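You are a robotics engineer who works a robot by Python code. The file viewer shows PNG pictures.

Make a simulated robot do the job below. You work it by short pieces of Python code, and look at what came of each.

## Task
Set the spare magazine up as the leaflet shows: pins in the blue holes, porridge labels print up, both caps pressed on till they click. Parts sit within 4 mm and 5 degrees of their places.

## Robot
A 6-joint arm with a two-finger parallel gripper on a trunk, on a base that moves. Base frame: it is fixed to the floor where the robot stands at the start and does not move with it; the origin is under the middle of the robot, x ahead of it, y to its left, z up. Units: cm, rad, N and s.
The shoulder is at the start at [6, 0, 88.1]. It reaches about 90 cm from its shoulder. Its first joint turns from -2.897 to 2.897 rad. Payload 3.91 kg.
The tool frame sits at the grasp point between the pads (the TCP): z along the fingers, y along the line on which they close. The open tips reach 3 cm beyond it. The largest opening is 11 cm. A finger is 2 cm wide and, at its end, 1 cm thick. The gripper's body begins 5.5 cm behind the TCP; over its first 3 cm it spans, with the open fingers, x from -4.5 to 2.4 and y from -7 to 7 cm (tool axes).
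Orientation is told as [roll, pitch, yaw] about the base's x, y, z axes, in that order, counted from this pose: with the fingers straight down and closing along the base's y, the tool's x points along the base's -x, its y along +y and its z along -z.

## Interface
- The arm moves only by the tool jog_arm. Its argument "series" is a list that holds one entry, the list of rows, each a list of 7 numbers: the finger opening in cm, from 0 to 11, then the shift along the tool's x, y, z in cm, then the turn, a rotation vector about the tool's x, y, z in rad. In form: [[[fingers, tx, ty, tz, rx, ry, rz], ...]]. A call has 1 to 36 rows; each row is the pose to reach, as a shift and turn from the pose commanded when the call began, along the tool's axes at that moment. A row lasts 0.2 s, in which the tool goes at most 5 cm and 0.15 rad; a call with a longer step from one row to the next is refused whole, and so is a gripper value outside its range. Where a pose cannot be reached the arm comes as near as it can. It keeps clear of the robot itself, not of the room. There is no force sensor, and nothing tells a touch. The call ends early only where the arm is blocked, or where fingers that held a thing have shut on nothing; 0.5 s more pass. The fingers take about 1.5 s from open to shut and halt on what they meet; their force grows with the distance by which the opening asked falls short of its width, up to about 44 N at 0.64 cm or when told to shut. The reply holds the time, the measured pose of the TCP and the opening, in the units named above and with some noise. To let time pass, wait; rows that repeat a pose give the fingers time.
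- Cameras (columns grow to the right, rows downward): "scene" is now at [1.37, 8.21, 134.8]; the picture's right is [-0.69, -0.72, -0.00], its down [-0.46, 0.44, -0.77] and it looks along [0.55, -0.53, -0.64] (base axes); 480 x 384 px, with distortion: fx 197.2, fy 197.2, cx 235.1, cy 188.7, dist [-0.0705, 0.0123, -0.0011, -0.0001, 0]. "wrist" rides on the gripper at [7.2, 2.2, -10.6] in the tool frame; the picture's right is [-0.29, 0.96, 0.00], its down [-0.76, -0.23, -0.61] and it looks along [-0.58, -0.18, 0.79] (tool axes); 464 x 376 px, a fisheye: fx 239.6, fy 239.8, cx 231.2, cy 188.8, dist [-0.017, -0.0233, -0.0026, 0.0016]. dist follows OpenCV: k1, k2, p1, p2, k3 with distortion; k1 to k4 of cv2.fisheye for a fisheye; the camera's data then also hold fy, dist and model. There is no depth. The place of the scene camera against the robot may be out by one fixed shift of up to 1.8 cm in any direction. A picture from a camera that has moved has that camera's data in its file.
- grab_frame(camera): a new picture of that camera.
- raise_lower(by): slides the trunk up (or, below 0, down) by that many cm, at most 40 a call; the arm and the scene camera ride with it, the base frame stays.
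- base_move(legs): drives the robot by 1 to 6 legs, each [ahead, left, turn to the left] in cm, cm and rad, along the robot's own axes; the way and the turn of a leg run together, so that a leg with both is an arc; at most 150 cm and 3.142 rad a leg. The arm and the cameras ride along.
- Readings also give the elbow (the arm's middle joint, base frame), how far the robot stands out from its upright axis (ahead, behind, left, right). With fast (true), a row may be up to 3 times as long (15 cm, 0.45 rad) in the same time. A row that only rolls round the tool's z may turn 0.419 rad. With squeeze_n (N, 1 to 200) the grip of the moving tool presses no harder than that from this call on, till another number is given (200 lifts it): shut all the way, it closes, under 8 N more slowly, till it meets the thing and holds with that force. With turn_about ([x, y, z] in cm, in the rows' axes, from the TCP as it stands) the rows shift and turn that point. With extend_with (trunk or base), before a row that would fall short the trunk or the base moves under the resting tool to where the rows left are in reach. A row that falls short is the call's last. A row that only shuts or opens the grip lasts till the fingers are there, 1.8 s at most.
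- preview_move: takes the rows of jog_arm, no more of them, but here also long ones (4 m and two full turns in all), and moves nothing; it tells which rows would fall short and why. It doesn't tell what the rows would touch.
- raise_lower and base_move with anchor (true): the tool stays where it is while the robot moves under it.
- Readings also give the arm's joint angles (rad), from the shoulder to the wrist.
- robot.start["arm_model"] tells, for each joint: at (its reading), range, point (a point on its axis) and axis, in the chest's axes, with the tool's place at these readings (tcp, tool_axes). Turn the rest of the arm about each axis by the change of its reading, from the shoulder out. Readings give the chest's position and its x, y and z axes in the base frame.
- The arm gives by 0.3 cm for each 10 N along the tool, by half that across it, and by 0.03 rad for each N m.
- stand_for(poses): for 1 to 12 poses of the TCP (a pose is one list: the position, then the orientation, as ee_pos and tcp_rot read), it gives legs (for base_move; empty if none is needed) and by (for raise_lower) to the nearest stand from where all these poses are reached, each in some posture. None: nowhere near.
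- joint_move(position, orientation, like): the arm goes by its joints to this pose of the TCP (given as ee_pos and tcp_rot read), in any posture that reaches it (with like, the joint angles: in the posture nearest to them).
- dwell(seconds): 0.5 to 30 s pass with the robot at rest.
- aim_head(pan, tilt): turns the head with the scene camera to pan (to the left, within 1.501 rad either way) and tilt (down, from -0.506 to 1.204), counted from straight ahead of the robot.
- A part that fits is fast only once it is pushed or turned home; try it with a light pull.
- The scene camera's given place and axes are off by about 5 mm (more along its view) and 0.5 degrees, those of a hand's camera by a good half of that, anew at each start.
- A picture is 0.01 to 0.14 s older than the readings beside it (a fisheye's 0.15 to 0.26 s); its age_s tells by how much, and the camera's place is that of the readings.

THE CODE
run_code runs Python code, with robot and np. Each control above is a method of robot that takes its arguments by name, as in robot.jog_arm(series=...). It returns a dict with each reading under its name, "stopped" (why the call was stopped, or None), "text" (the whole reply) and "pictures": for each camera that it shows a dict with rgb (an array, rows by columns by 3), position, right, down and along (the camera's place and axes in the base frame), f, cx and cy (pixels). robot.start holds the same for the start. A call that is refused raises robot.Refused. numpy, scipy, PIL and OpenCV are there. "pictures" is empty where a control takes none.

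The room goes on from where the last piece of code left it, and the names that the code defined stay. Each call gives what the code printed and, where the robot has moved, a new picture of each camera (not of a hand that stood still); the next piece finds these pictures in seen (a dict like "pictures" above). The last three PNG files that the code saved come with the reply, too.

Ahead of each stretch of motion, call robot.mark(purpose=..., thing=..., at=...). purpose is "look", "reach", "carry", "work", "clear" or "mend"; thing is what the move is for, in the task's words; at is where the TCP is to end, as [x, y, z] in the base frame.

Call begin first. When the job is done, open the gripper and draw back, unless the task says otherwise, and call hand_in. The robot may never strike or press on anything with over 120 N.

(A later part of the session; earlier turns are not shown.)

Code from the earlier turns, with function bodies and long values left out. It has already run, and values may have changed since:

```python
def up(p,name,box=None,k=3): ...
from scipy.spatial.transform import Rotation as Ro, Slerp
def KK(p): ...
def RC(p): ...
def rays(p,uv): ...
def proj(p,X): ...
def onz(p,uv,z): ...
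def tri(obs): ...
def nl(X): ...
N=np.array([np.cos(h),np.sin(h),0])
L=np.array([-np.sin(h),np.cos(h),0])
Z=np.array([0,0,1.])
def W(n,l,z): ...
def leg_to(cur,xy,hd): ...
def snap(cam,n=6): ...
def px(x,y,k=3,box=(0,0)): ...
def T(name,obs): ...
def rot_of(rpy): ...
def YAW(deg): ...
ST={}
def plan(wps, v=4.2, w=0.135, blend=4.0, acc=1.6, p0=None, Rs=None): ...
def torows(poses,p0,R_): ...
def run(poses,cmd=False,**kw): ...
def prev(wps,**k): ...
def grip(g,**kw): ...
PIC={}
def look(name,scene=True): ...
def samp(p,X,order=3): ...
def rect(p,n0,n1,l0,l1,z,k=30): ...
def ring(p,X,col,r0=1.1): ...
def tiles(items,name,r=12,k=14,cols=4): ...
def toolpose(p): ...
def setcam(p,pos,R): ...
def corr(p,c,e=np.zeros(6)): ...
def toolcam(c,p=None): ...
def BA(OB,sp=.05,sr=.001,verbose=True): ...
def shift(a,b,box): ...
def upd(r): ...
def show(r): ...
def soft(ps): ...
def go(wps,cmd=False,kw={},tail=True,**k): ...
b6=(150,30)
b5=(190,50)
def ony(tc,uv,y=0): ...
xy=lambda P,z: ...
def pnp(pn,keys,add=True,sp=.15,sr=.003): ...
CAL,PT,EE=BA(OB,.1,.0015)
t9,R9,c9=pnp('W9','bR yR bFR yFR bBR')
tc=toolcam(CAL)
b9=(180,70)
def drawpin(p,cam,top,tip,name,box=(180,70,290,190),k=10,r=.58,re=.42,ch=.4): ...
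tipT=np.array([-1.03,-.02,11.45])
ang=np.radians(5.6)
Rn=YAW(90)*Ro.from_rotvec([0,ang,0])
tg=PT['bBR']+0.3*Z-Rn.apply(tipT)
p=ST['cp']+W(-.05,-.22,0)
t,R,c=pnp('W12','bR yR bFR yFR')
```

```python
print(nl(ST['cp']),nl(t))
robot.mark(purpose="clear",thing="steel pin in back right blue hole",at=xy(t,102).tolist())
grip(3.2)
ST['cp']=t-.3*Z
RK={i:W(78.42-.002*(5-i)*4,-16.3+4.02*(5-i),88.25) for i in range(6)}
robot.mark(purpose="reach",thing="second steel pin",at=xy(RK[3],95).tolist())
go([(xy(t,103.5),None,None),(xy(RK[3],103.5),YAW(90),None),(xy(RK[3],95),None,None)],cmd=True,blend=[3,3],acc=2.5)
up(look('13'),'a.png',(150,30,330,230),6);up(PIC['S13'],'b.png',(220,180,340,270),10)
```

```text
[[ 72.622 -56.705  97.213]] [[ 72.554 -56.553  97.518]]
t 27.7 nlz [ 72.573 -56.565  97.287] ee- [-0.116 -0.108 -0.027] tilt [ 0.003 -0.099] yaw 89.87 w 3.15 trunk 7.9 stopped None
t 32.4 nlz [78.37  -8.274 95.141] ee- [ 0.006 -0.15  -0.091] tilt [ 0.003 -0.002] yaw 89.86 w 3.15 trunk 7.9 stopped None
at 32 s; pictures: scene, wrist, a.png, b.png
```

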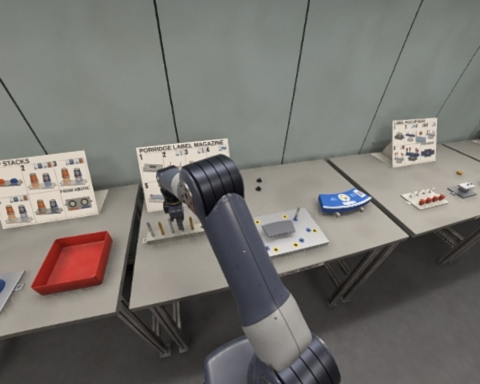

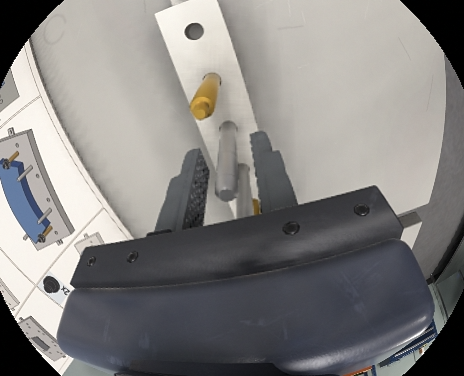

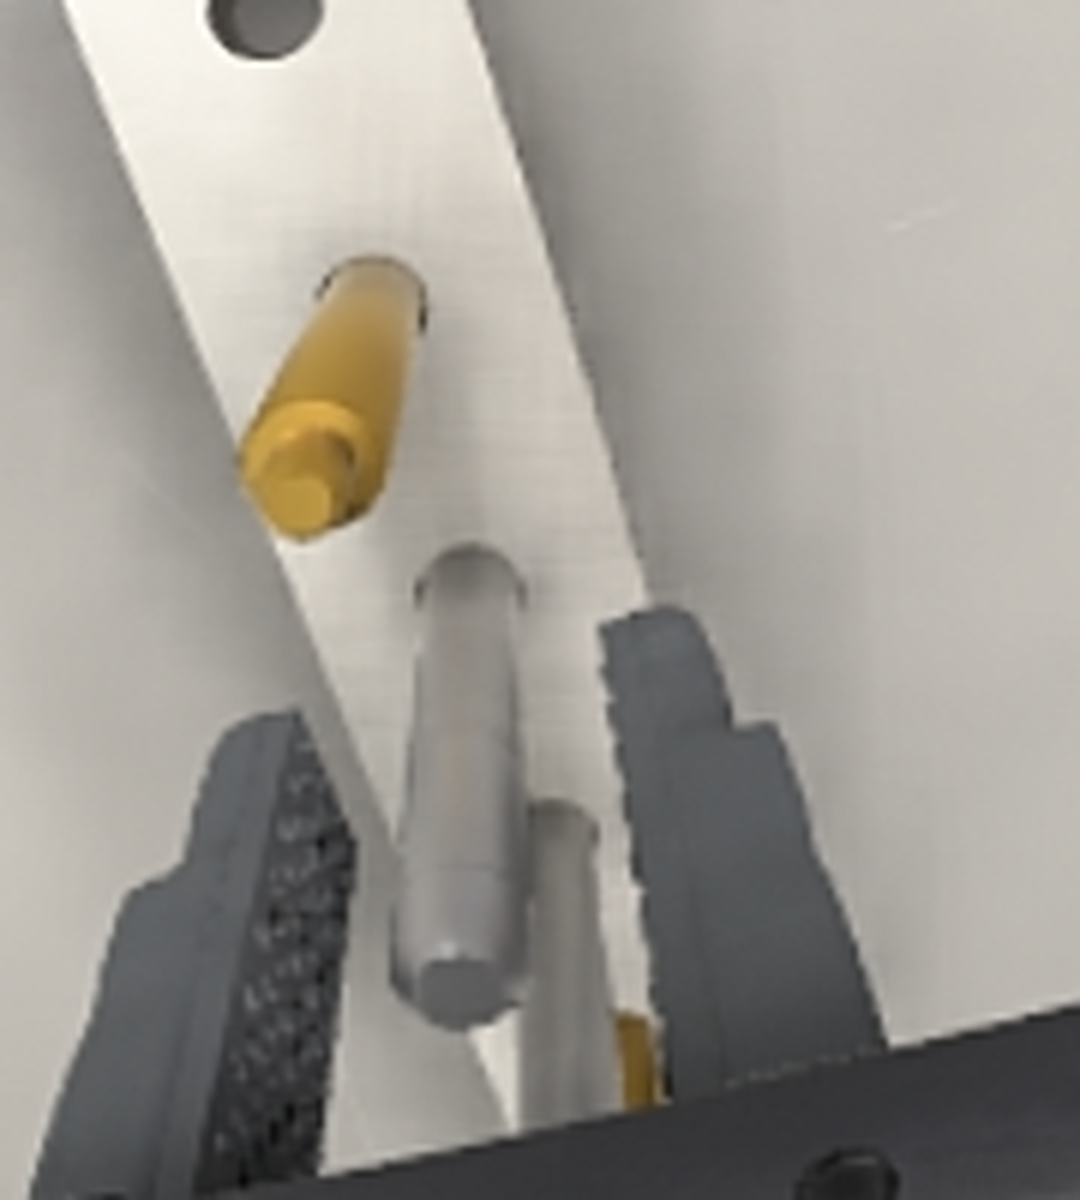

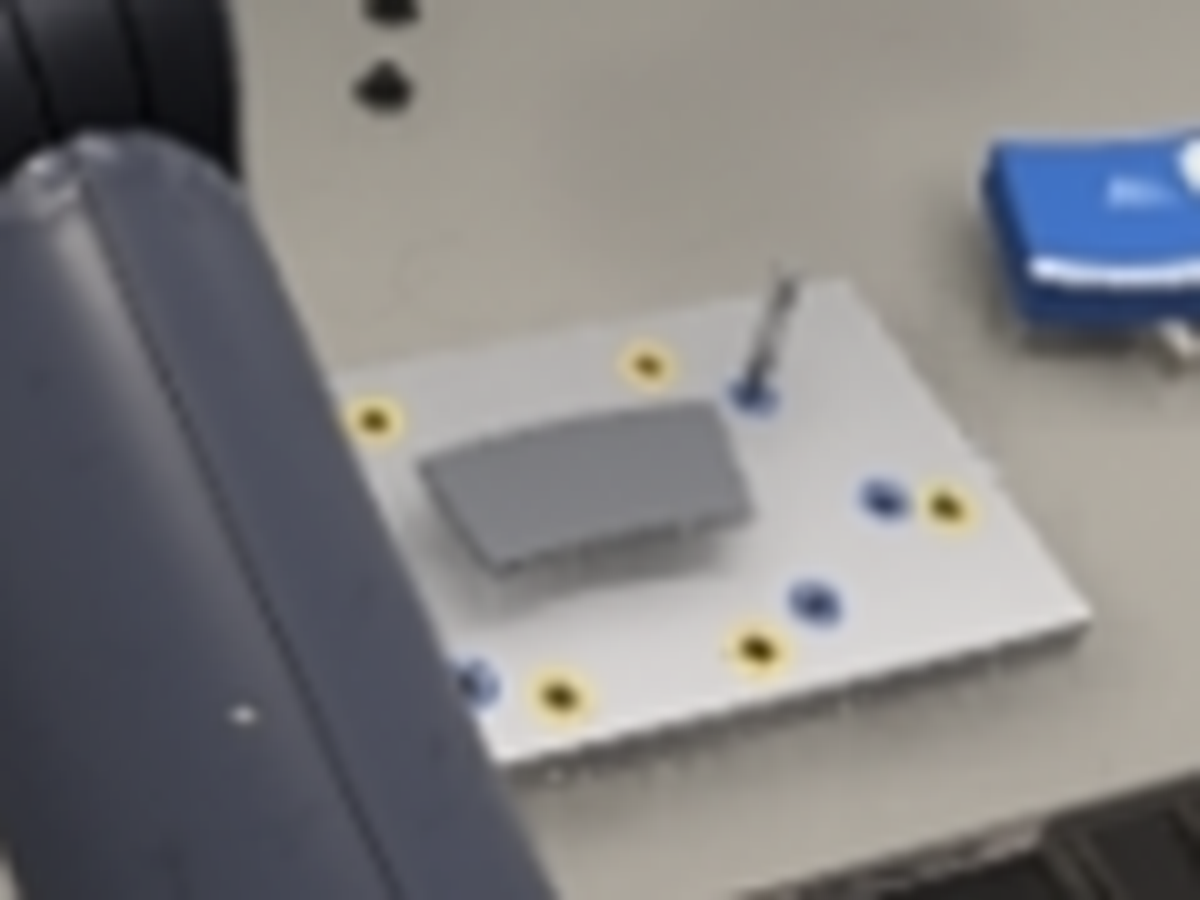

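```python
def plan(wps,v=4.2,w=0.135,blend=4.,acc=1.6,p0=None,Rs=None,s0=None,s1=None):
    P=[ST['p'] if p0 is None else p0];Rr=[ST['R'] if Rs is None else Rs];G=[ST['g']]
    for p,R,g in wps:
        P.append(np.array(p,float));Rr.append(Rr[-1] if R is None else R);G.append(G[-1] if g is None else g)
    P=np.array(P);n=len(P)-1;u=np.linspace(0,n,400*n+1)
    X=np.array([np.interp(u,range(n+1),P[:,k]) for k in range(3)]).T
    bl=blend if hasattr(blend,'__len__') else [blend]*(n-1)
    for i in range(1,n):
        l0=np.linalg.norm(P[i]-P[i-1]);l1=np.linalg.norm(P[i+1]-P[i])
        if min(l0,l1)<1e-3 or bl[i-1]<=0: continue
        f0=min(.5,bl[i-1]/l0);f1=min(.5,bl[i-1]/l1)
        A=P[i]+(P[i-1]-P[i])*f0;B=P[i]+(P[i+1]-P[i])*f1
        m=(u>=i-f0)&(u<=i+f1);t=np.interp(u[m],[i-f0,i,i+f1],[0,.5,1])[:,None]
        X[m]=(1-t)**2*A+2*t*(1-t)*P[i]+t*t*B
    sl=Slerp(range(n+1),Ro.concatenate(Rr));Q=sl(u)
    ds=np.linalg.norm(np.diff(X,axis=0),axis=1);S=np.cumsum(ds);vv=np.full(len(ds),float(v))
    if s0: vv=np.minimum(vv,np.sqrt(s0[1]**2+2.4*np.clip(S-s0[0],0,None)))
    if s1: vv=np.minimum(vv,np.sqrt(s1[1]**2+2.4*np.clip(S[-1]-S-s1[0],0,None)))
    c=np.maximum(ds/vv,(Q[1:]*Q[:-1].inv()).magnitude()/w)+1e-9
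    C=np.r_[0,np.cumsum(c)];tot=C[-1]
    m=max(2,int(np.ceil(tot+acc)));tt=np.linspace(0,m,m*50+1)
    a=min(acc,m/2);vel=np.minimum(1,np.minimum(tt,m-tt)/a);sc=np.cumsum(vel);sc=sc/sc[-1]*tot
    uu=np.interp(sc[50::50],C,u);uu[-1]=n
    return [(np.array([np.interp(x,u,X[:,k]) for k in range(3)]),sl(x),float(np.interp(x,range(n+1),G))) for x in uu]
def carry_pin(hole,name,via,zc=103,zh=98.0,x=0.):
    Hh=PT[hole]+x*L
    robot.mark(purpose="carry",thing=name,at=xy(Hh,zh-3).tolist())
    p=(ST['p']+ST['pm'])/2;ST['cp']=p
    go([(xy(p,zc),None,None)]+[(xy(q,zc),None,None) for q in via]+[(xy(Hh,zc),YAW(90),None),(xy(Hh,zh),None,None)],cmd=True,blend=[3]+[6]*len(via)+[3],s0=(3.2,.9),s1=(.3,.6))
grip(0);look('14',False)
carry_pin('bFR',"steel pin to front right blue hole",[W(72,-13,0)])
look('15');t,R,c=pnp('W15','bR yR');print('hole in tool',R.inv().apply(PT['bFR']-t))
up(PIC['W14'],'a.png',(180,90,290,210),8);up(PIC['W15'],'b.png',(180,90,290,210),8)
```

```text
t 33.2 nlz [78.355 -8.254 95.151] ee- [ 0.003 -0.156 -0.091] tilt [ 0.002 -0.003] yaw 89.87 w 1.08 trunk 7.9 stopped None
t 38.5 nlz [ 61.906 -53.839  97.808] ee- [-0.086 -0.09   0.002] tilt [ 0.001 -0.003] yaw 89.79 w 1.08 trunk 7.9 stopped None
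W15 pnp E [ 0.009 -0.071  0.008] [-0.28   0.094 -0.027] rms px 0.008987071808672104
hole in tool [-0.168  0.077  9.647]
at 39 s; pictures: scene, wrist, a.png, b.png
```

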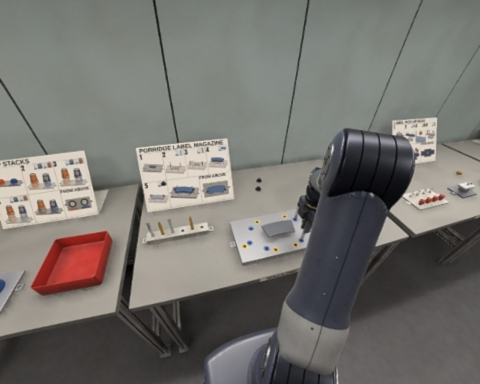

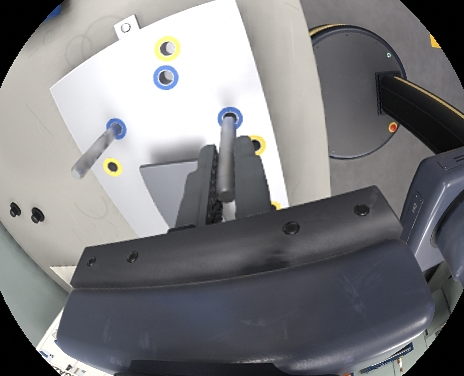

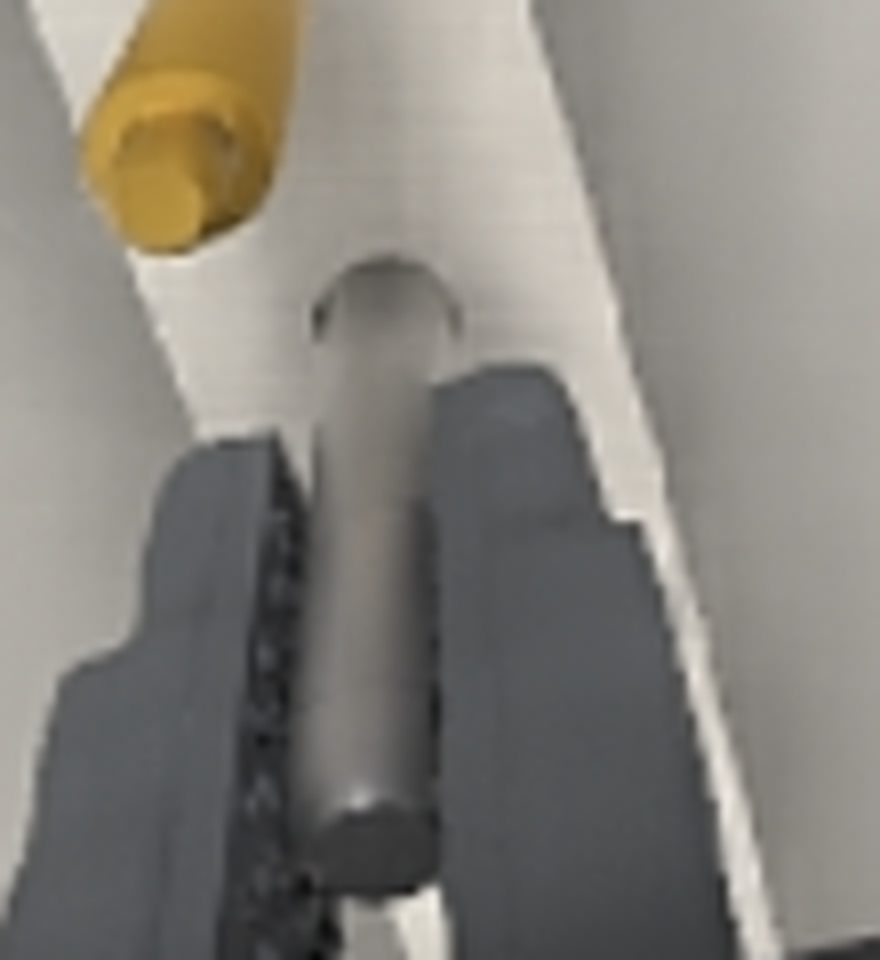

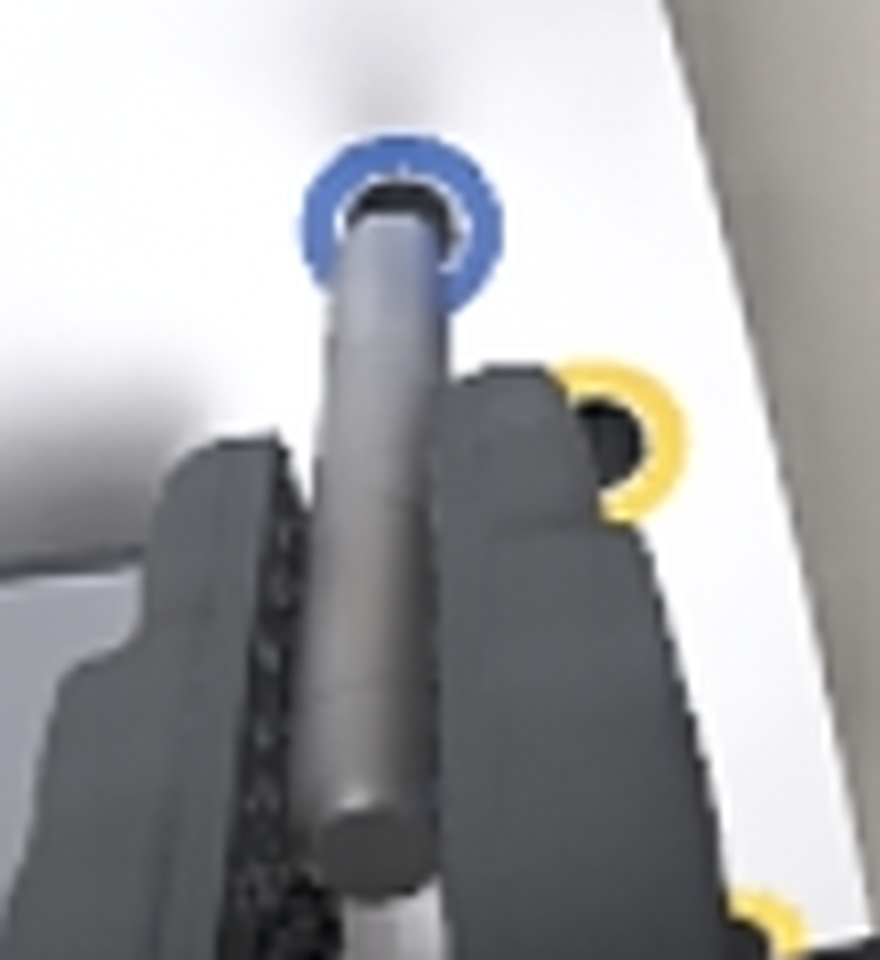

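```python
b8=(180,90);tc=toolcam(CAL)
pr=onz(tc,px(387,325,8,b8),6.88)[0];te=onz(tc,px(392,212,8,b8),8.6)[0];ho=onz(tc,px(402,229,8,b8),9.65)[0];print(pr,te,ho)
def insert(tipT,holeT,R,depth=2.4):
    d=R.apply(np.array(holeT)-np.array(tipT));print('corr',nl(d))
    p=ST['cp']+xy(d,0);gap=-d[2]
    go([(p-max(0,gap-.35)*Z,None,None),(p-(gap+depth)*Z,None,None)],cmd=True,v=.55,blend=.1,s0=(.5,.2))
    print('z short',(ST['p'][2]+ST['pm'][2])/2-ST['cp'][2])
ST['cp']=t.copy()
insert([pr[0],pr[1]+.01,9.0],(ho+R.inv().apply(PT['bFR']-t))/2,R)
look('16',False);t,R,c=pnp('W16','bR yR');print('hole in tool',R.inv().apply(PT['bFR']-t))
up(PIC['W16'],'b.png',(180,90,290,210),8)
```

```text
[-0.068 -0.066  6.88 ] [0.466 0.137 8.6  ] [-0.122  0.068  9.65 ]
corr [[-0.128  0.076 -0.649]]
t 40.6 nlz [ 61.76  -53.766  94.993] ee- [-0.033 -0.02  -0.153] tilt [ 0.004 -0.001] yaw 89.96 w 1.08 trunk 7.9 stopped None
z short 0.15022547542339737
W16 pnp E [-0.035 -0.014 -0.009] [ 0.078  0.05  -0.332] rms px 0.020581743957306057
hole in tool [-0.01  -0.09   6.817]
at 41 s; pictures: scene, wrist, b.png
```

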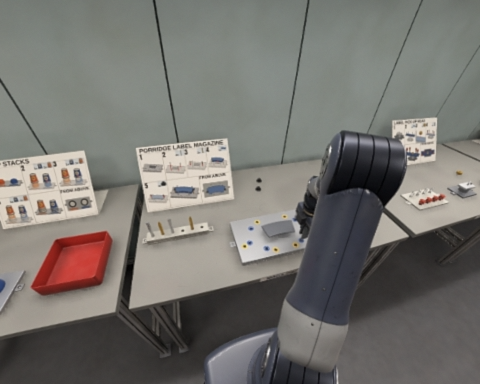

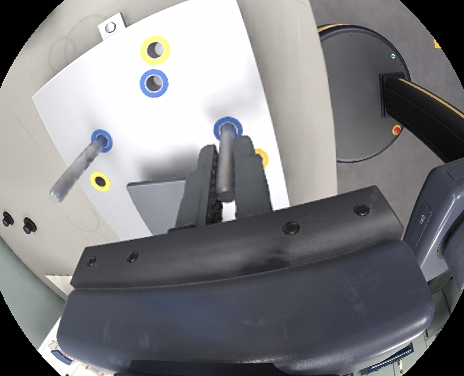

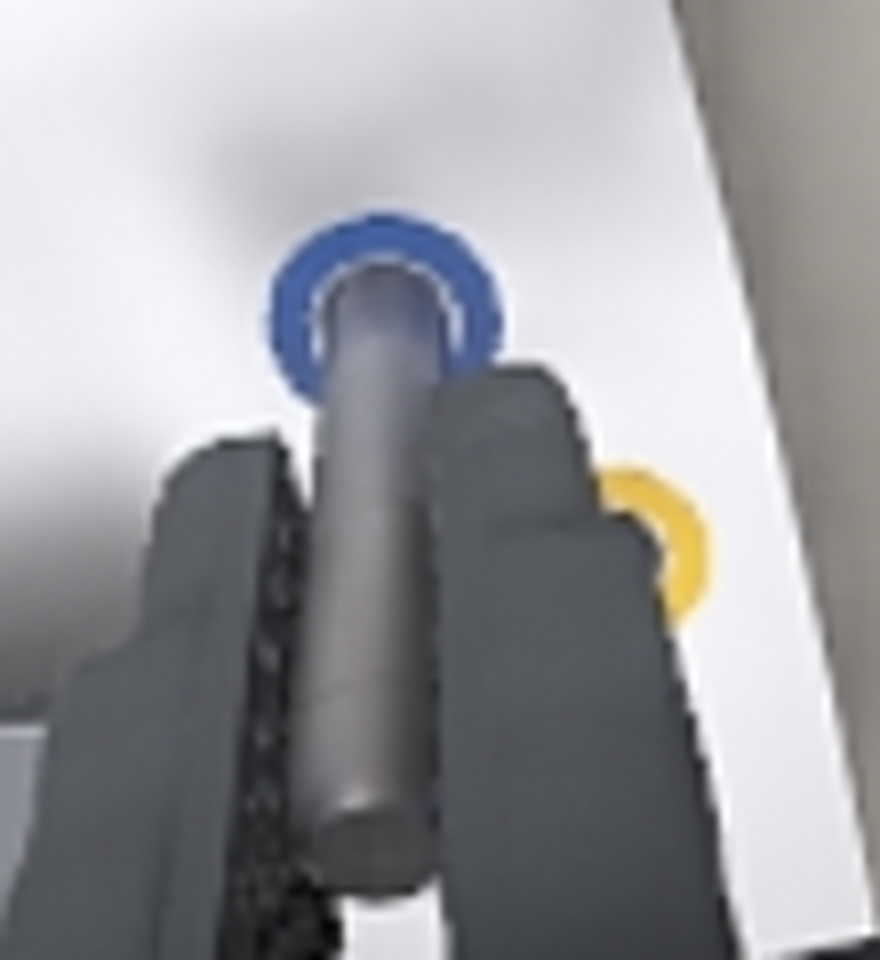

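```python
def release_to(i,done,nxt,t,z=95.,dn=.04):
    robot.mark(purpose="clear",thing=done,at=xy(t,103).tolist())
    grip(3.2);ST['cp']=(ST['p']+ST['pm']+xy(t,ST['cp'][2]))/3
    q=RK[i]+dn*N
    robot.mark(purpose="reach",thing=nxt,at=xy(q,z).tolist())
    go([(xy(ST['cp'],103.5),None,None),(xy(q,103.5),YAW(90),None),(xy(q,z),None,None)],cmd=True,blend=[3,3],s0=(3,1.8),s1=(.5,.8))
release_to(2,"steel pin in front right blue hole","third steel pin",t)
up(look('17'),'a.png',(180,90,290,210),8)
```

```text
t 41.4 nlz [ 61.708 -53.763  94.943] ee- [-0.03  -0.013 -0.153] tilt [ 0.004 -0.001] yaw 89.95 w 3.18 trunk 7.9 stopped None
t 46.6 nlz [78.475 -4.088 95.1  ] ee- [-0.125 -0.029 -0.13 ] tilt [ 0.003 -0.002] yaw 89.91 w 3.18 trunk 7.9 stopped None
at 47 s; pictures: scene, wrist, a.png
```

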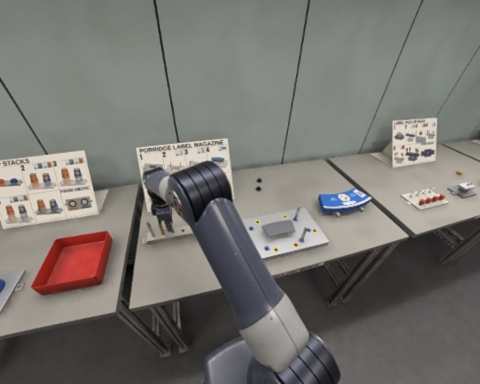

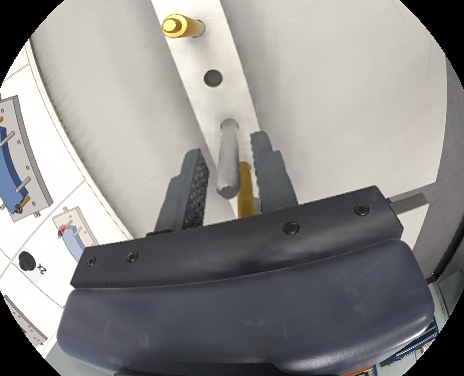

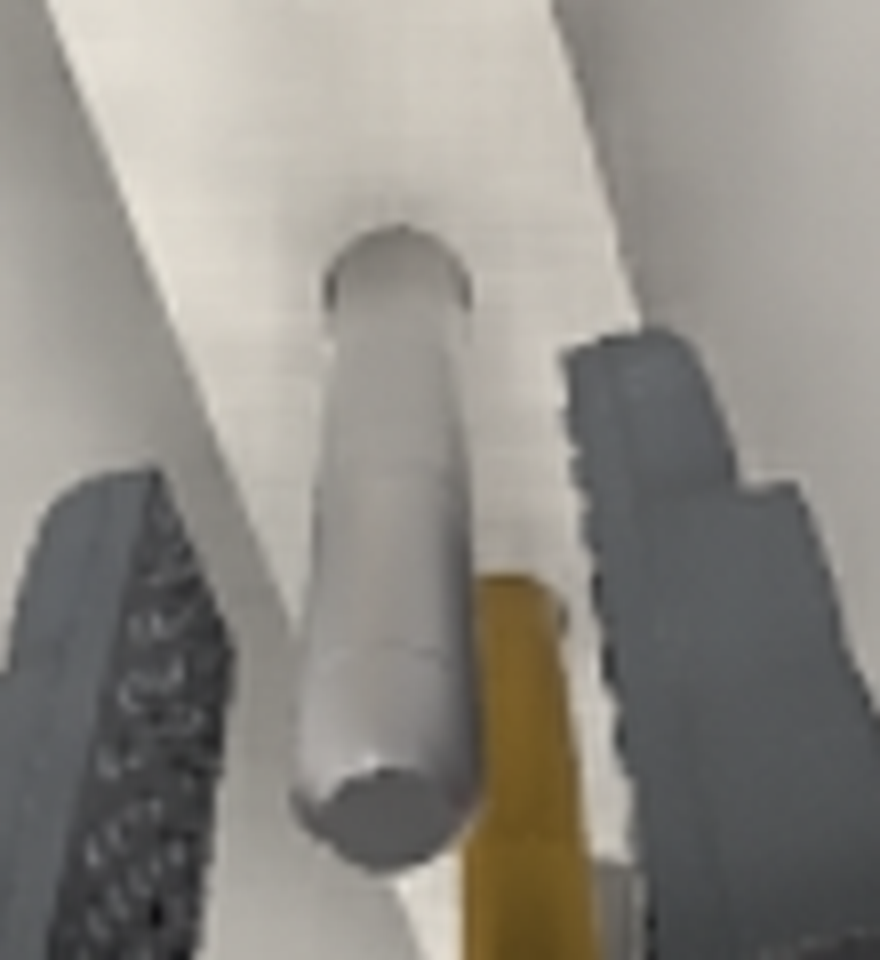

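```python
pr=onz(tc,px(398,293,8,b8),6.85)[0];print(pr)
grip(0);look('18',False)
carry_pin('bBL',"steel pin to back left blue hole",[W(74.5,-12,0)],x=pr[0]+.05)
look('19');t,R,c=pnp('W19','bFL yFL');print('hole in tool',R.inv().apply(PT['bBL']-t))
up(PIC['W18'],'a.png',(180,90,290,210),8);up(PIC['W19'],'b.png',(180,90,290,210),8)
```

```text
[0.241 0.14  6.85 ]
t 47.4 nlz [78.424 -4.163 95.089] ee- [-0.082  0.064 -0.099] tilt [ 0.    -0.004] yaw 89.92 w 1.1 trunk 7.9 stopped None
t 52.1 nlz [ 72.718 -35.844  97.964] ee- [ 0.009 -0.013 -0.034] tilt [ 0.002 -0.004] yaw 89.95 w 1.1 trunk 7.9 stopped None
W19 pnp E [ 0.024 -0.032  0.007] [-0.248  0.117 -0.102] rms px 0.03230022789590913
hole in tool [0.164 0.088 9.804]
at 52 s; pictures: scene, wrist, a.png, b.png
```

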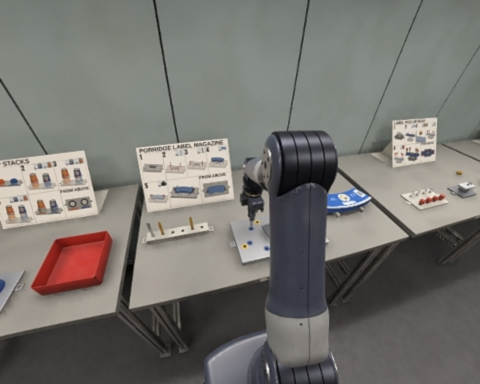

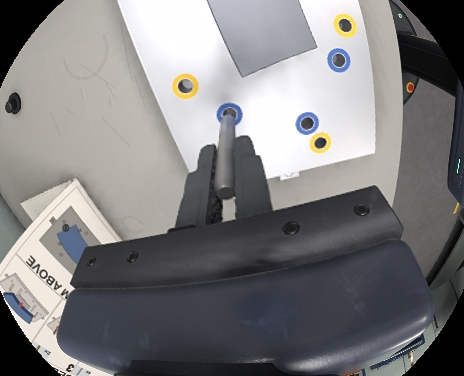

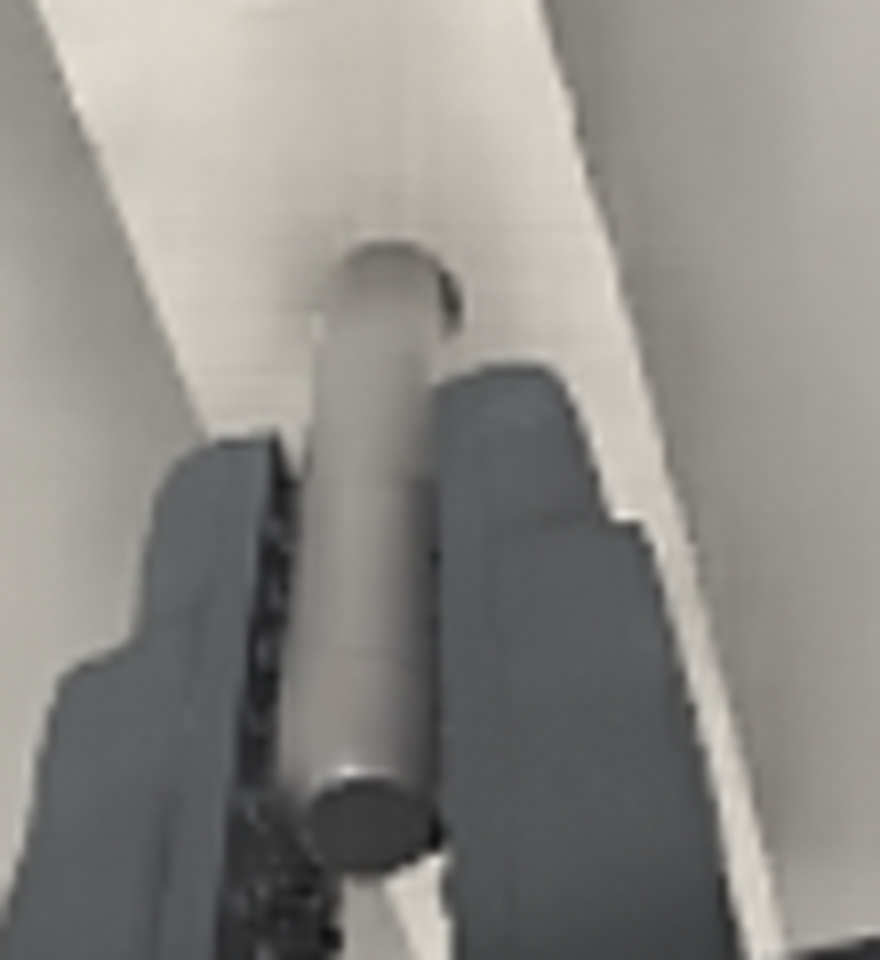

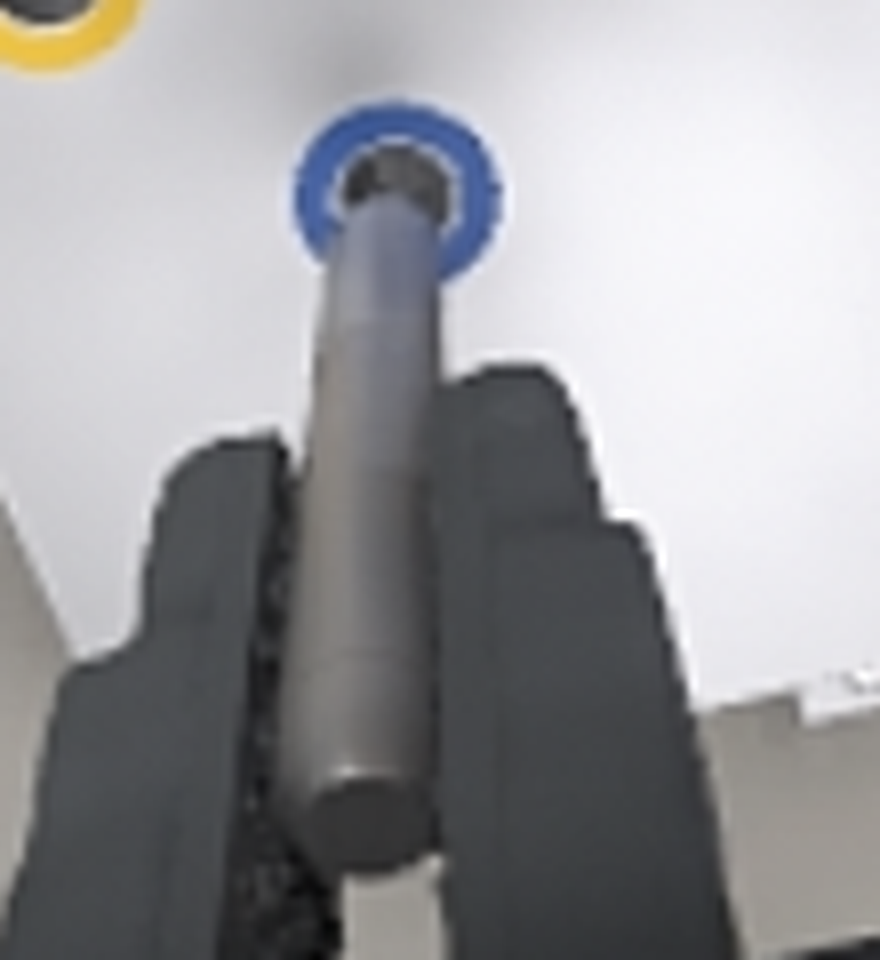

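```python
te=onz(tc,px(386,192,8,b8),8.55)[0];ho=onz(tc,px(398,195,8,b8),9.8)[0];print(te,ho)
ST['cp']=t.copy()
insert([.16,-.06,8.95],(ho+R.inv().apply(PT['bBL']-t))/2,R)
look('20',False);t,R,c=pnp('W20','bFL yFL yBL bL yL');print('hole in tool',R.inv().apply(PT['bBL']-t))
up(PIC['W20'],'b.png',(180,90,290,210),6)
```

```text
[0.717 0.148 8.55 ] [0.229 0.128 9.8  ]
corr [[-0.166 -0.041 -0.852]]
t 54.4 nlz [ 72.574 -35.849  94.838] ee- [ 0.005 -0.002 -0.008] tilt [ 0.003 -0.008] yaw 89.87 w 1.1 trunk 7.9 stopped None
z short 0.11451035875562354
W20 pnp E [ 0.018 -0.017 -0.052] [ 1.325 -0.744  0.116] rms px 0.06188286456792035
hole in tool [ 0.173 -0.059  6.619]
at 54 s; pictures: scene, wrist, b.png
```

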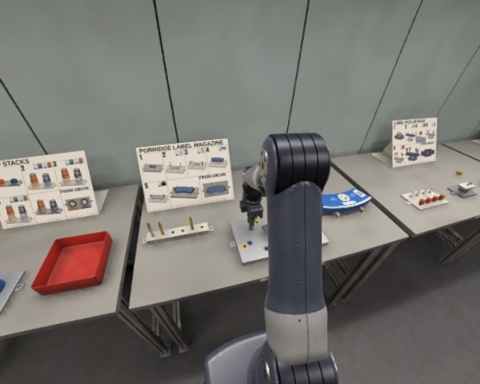

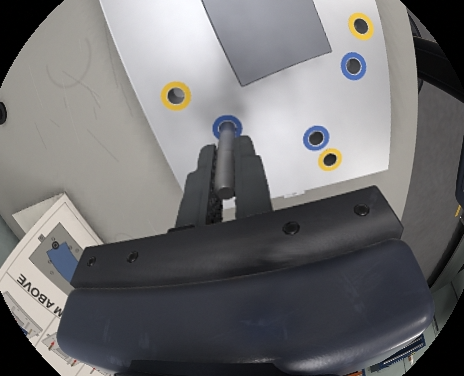

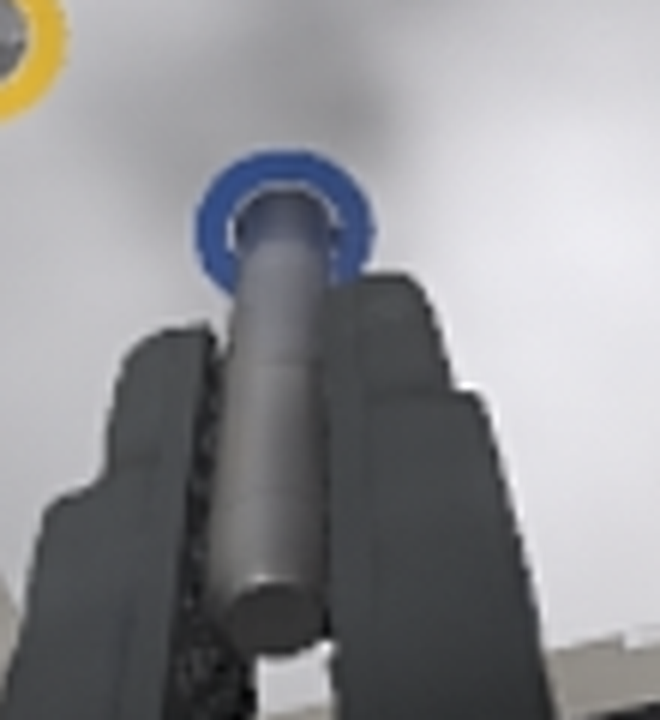

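```python
RK={i:W(78.38-.022*(5-i),-16.3+4.0*(5-i),88.25) for i in range(6)}
release_to(0,"steel pin in back left blue hole","fourth steel pin",t,dn=0)
up(look('21'),'a.png',(180,90,290,210),8)
```

```text
t 55.2 nlz [ 72.584 -35.812  94.705] ee- [-0.089 -0.092 -0.045] tilt [0.002 0.001] yaw 89.95 w 3.19 trunk 7.9 stopped None
t 59.3 nlz [78.261  3.767 95.105] ee- [ 0.056  0.081 -0.165] tilt [0.004 0.001] yaw 89.92 w 3.19 trunk 7.9 stopped None
at 59 s; pictures: scene, wrist, a.png
```

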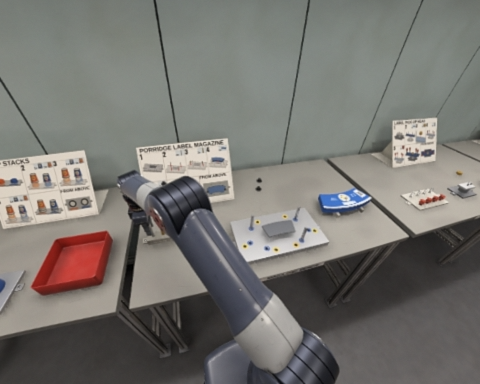

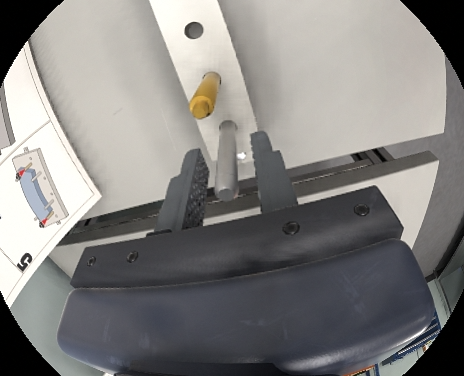

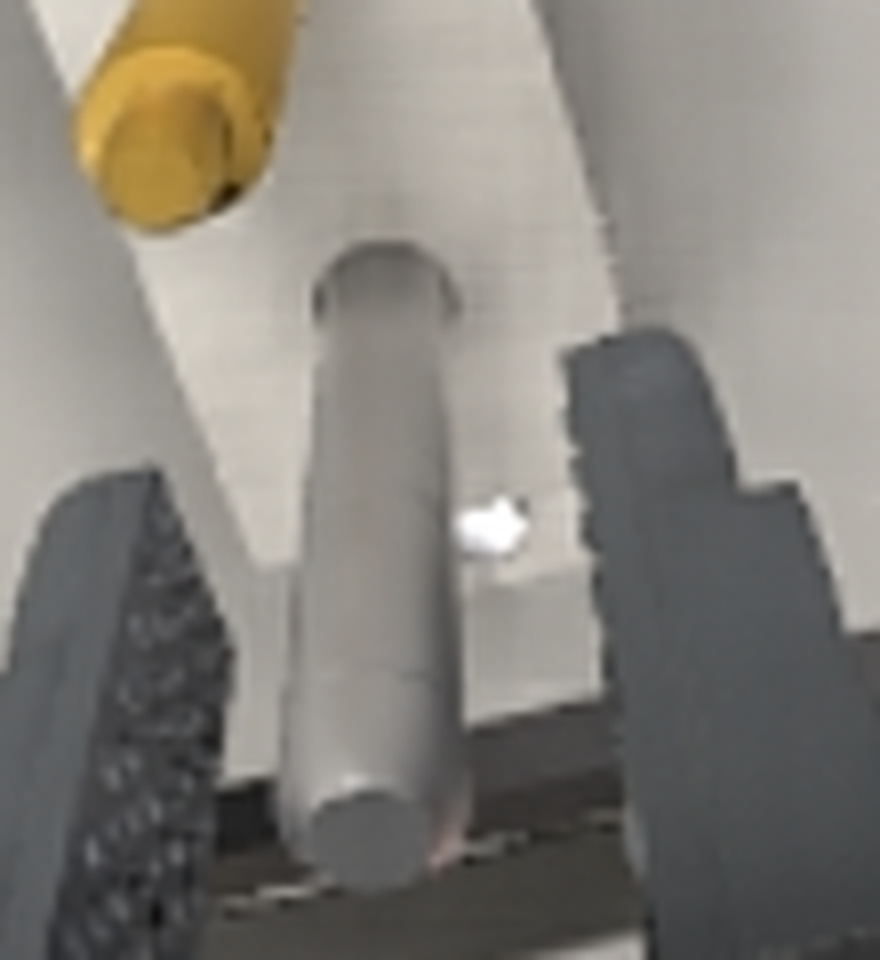

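```python
pr=onz(tc,px(386,308,8,b8),6.85)[0];print(pr)
grip(0);look('22',False)
carry_pin('bFL',"steel pin to front left blue hole",[W(71.5,-1.5,0)],x=pr[0]+.05)
look('23');t,R,c=pnp('W23','yFL yFR');print('hole in tool',R.inv().apply(PT['bFL']-t))
up(PIC['W22'],'a.png',(180,90,290,210),8);up(PIC['W23'],'b.png',(180,90,290,210),8)
```

```text
[ 0.122 -0.018  6.85 ]
t 60.1 nlz [78.251  3.788 95.107] ee- [ 0.057  0.079 -0.167] tilt [0.003 0.   ] yaw 89.92 w 1.13 trunk 7.9 stopped None
t 64.6 nlz [ 61.82  -38.965  98.112] ee- [ 0.067  0.076 -0.102] tilt [ 0.005 -0.001] yaw 89.97 w 1.13 trunk 7.9 stopped None
skip yFR
W23 pnp E [0.019 0.032 0.007] [ 0.074 -0.118  0.007] rms px 0.004201935133030652
hole in tool [-0.003  0.053  9.953]
at 65 s; pictures: scene, wrist, a.png, b.png
```

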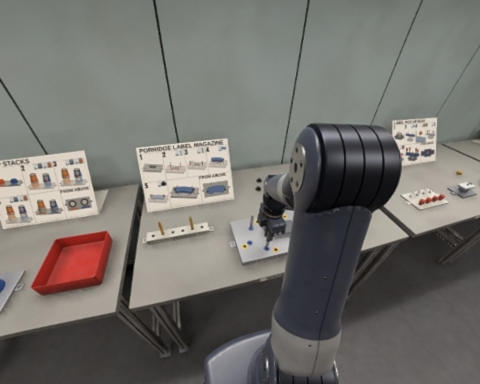

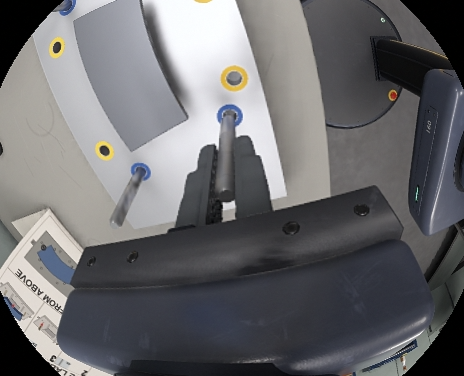

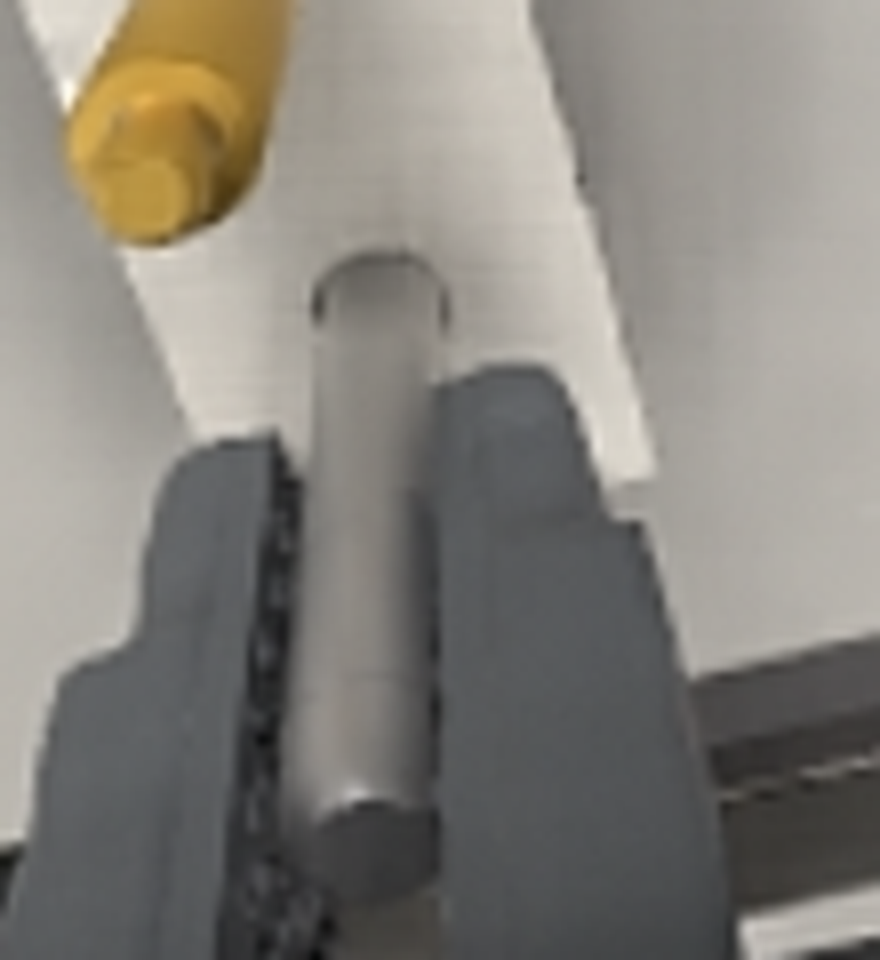

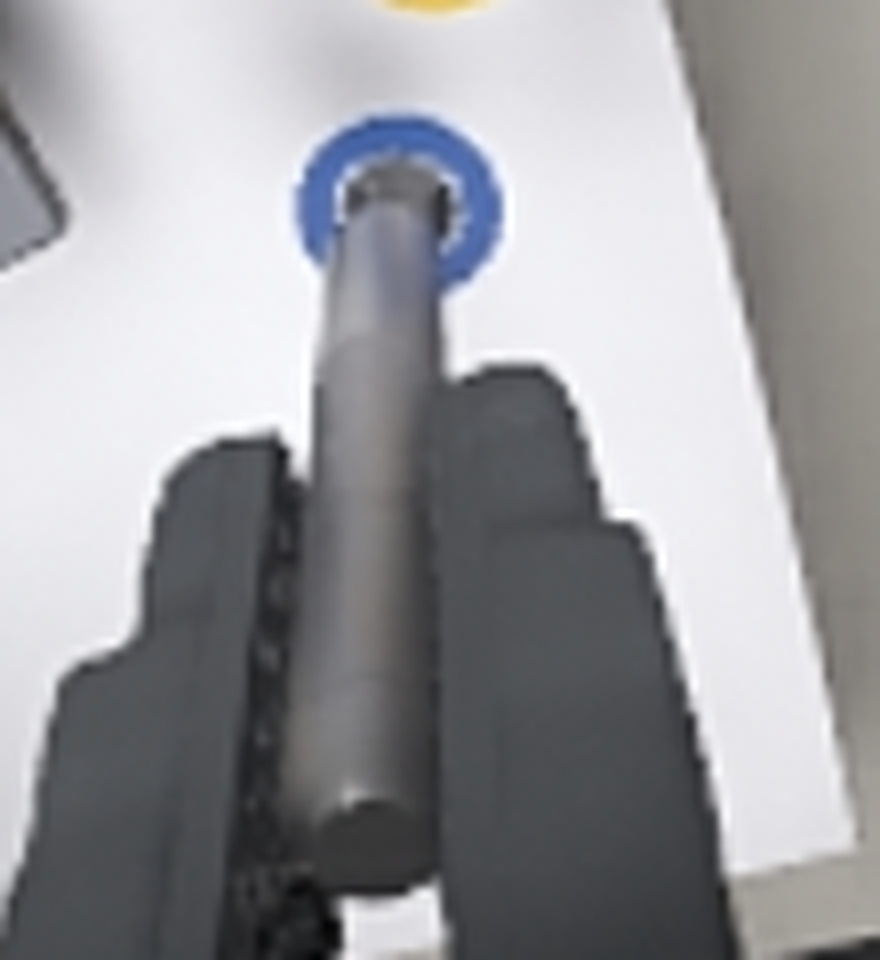

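```python
pr=onz(tc,px(380,317,8,b8),6.85)[0];ho=onz(tc,px(400,208,8,b8),9.93)[0];print(pr,ho)
ST['cp']=t.copy()
insert([pr[0],-.08,8.95],(ho+R.inv().apply(PT['bFL']-t))/2,R)
look('24',False);t,R,c=pnp('W24','yFL yBL');print('hole in tool',R.inv().apply(PT['bFL']-t))
up(PIC['W24'],'b.png',(180,90,290,210),6)
C=lambda k:corr(PIC[k],CAL,EE.get(k,np.zeros(6)))
T('brass4 top',[(C('W5'),px(351,870,7,b5)),(C('W14'),px(160,208,8,b8)),(C('W17'),np.array([169.,26.5]))])
T('brass4 shoulder',[(C('W5'),px(351,833,7,b5)),(C('W14'),px(182,155,8,b8)),(C('W17'),np.array([175.,26.5]))])
up(PIC['W17'],'a.png',(150,0,230,60),12)
```

```text
[ 0.047 -0.102  6.85 ] [0.029 0.09  9.93 ]
corr [[-0.147  0.032 -0.992]]
t 66.9 nlz [ 61.871 -38.935  94.803] ee- [-0.077  0.144 -0.023] tilt [0.007 0.002] yaw 89.89 w 1.13 trunk 7.9 stopped None
z short 0.06559621863648601
W24 pnp E [-0.169  0.056 -0.037] [ 0.435  0.578 -0.528] rms px 0.012516446498001349
hole in tool [ 0.079 -0.089  6.602]
brass4 top [ 78.424 -12.304  95.537] [[0.0, 0.6], [-0.2, -1.8], [0.3, 0.7]]
brass4 shoulder [ 78.385 -12.305  94.645] [[0.0, 0.4], [-0.0, -1.5], [-0.1, 0.7]]
at 67 s; pictures: scene, wrist, b.png, a.png
```

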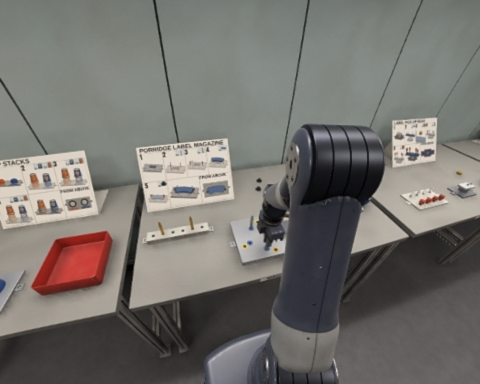

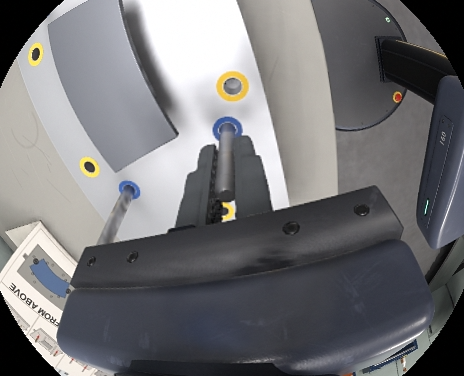

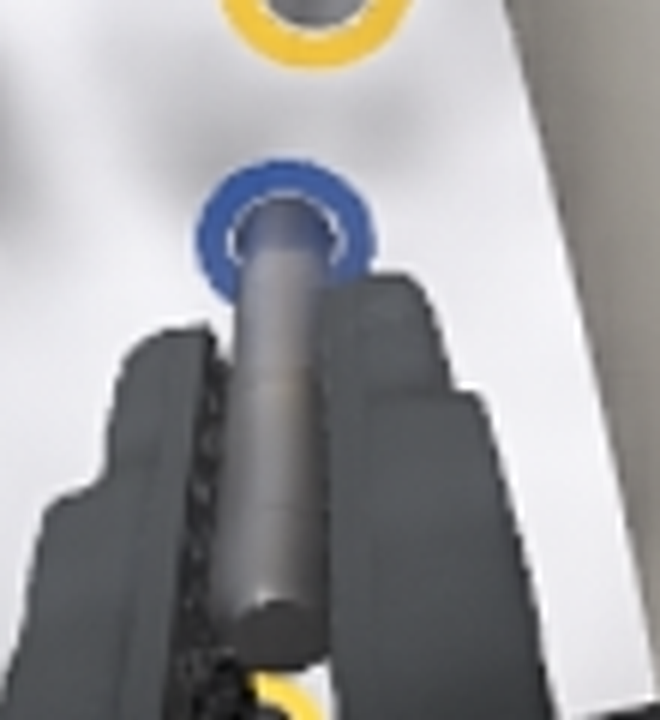

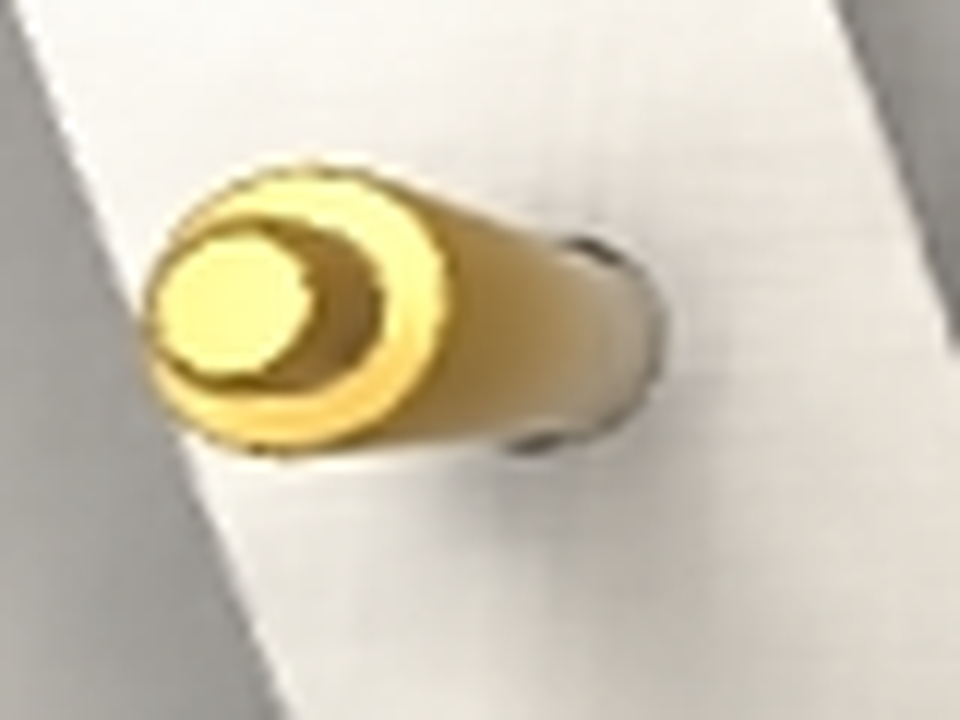

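```python
release_to(4,"steel pin in front left blue hole","first brass pin",t,z=94.,dn=0)
up(look('25'),'a.png',(180,90,290,210),8)
```

```text
t 67.7 nlz [ 61.598 -38.91   94.628] ee- [ 0.163 -0.019  0.012] tilt [ 0.004 -0.006] yaw 89.93 w 3.22 trunk 7.9 stopped None
t 71.6 nlz [ 78.36  -12.196  93.956] ee- [0.064 0.033 0.034] tilt [ 0.001 -0.002] yaw 89.87 w 3.22 trunk 7.9 stopped None
at 72 s; pictures: scene, wrist, a.png
```

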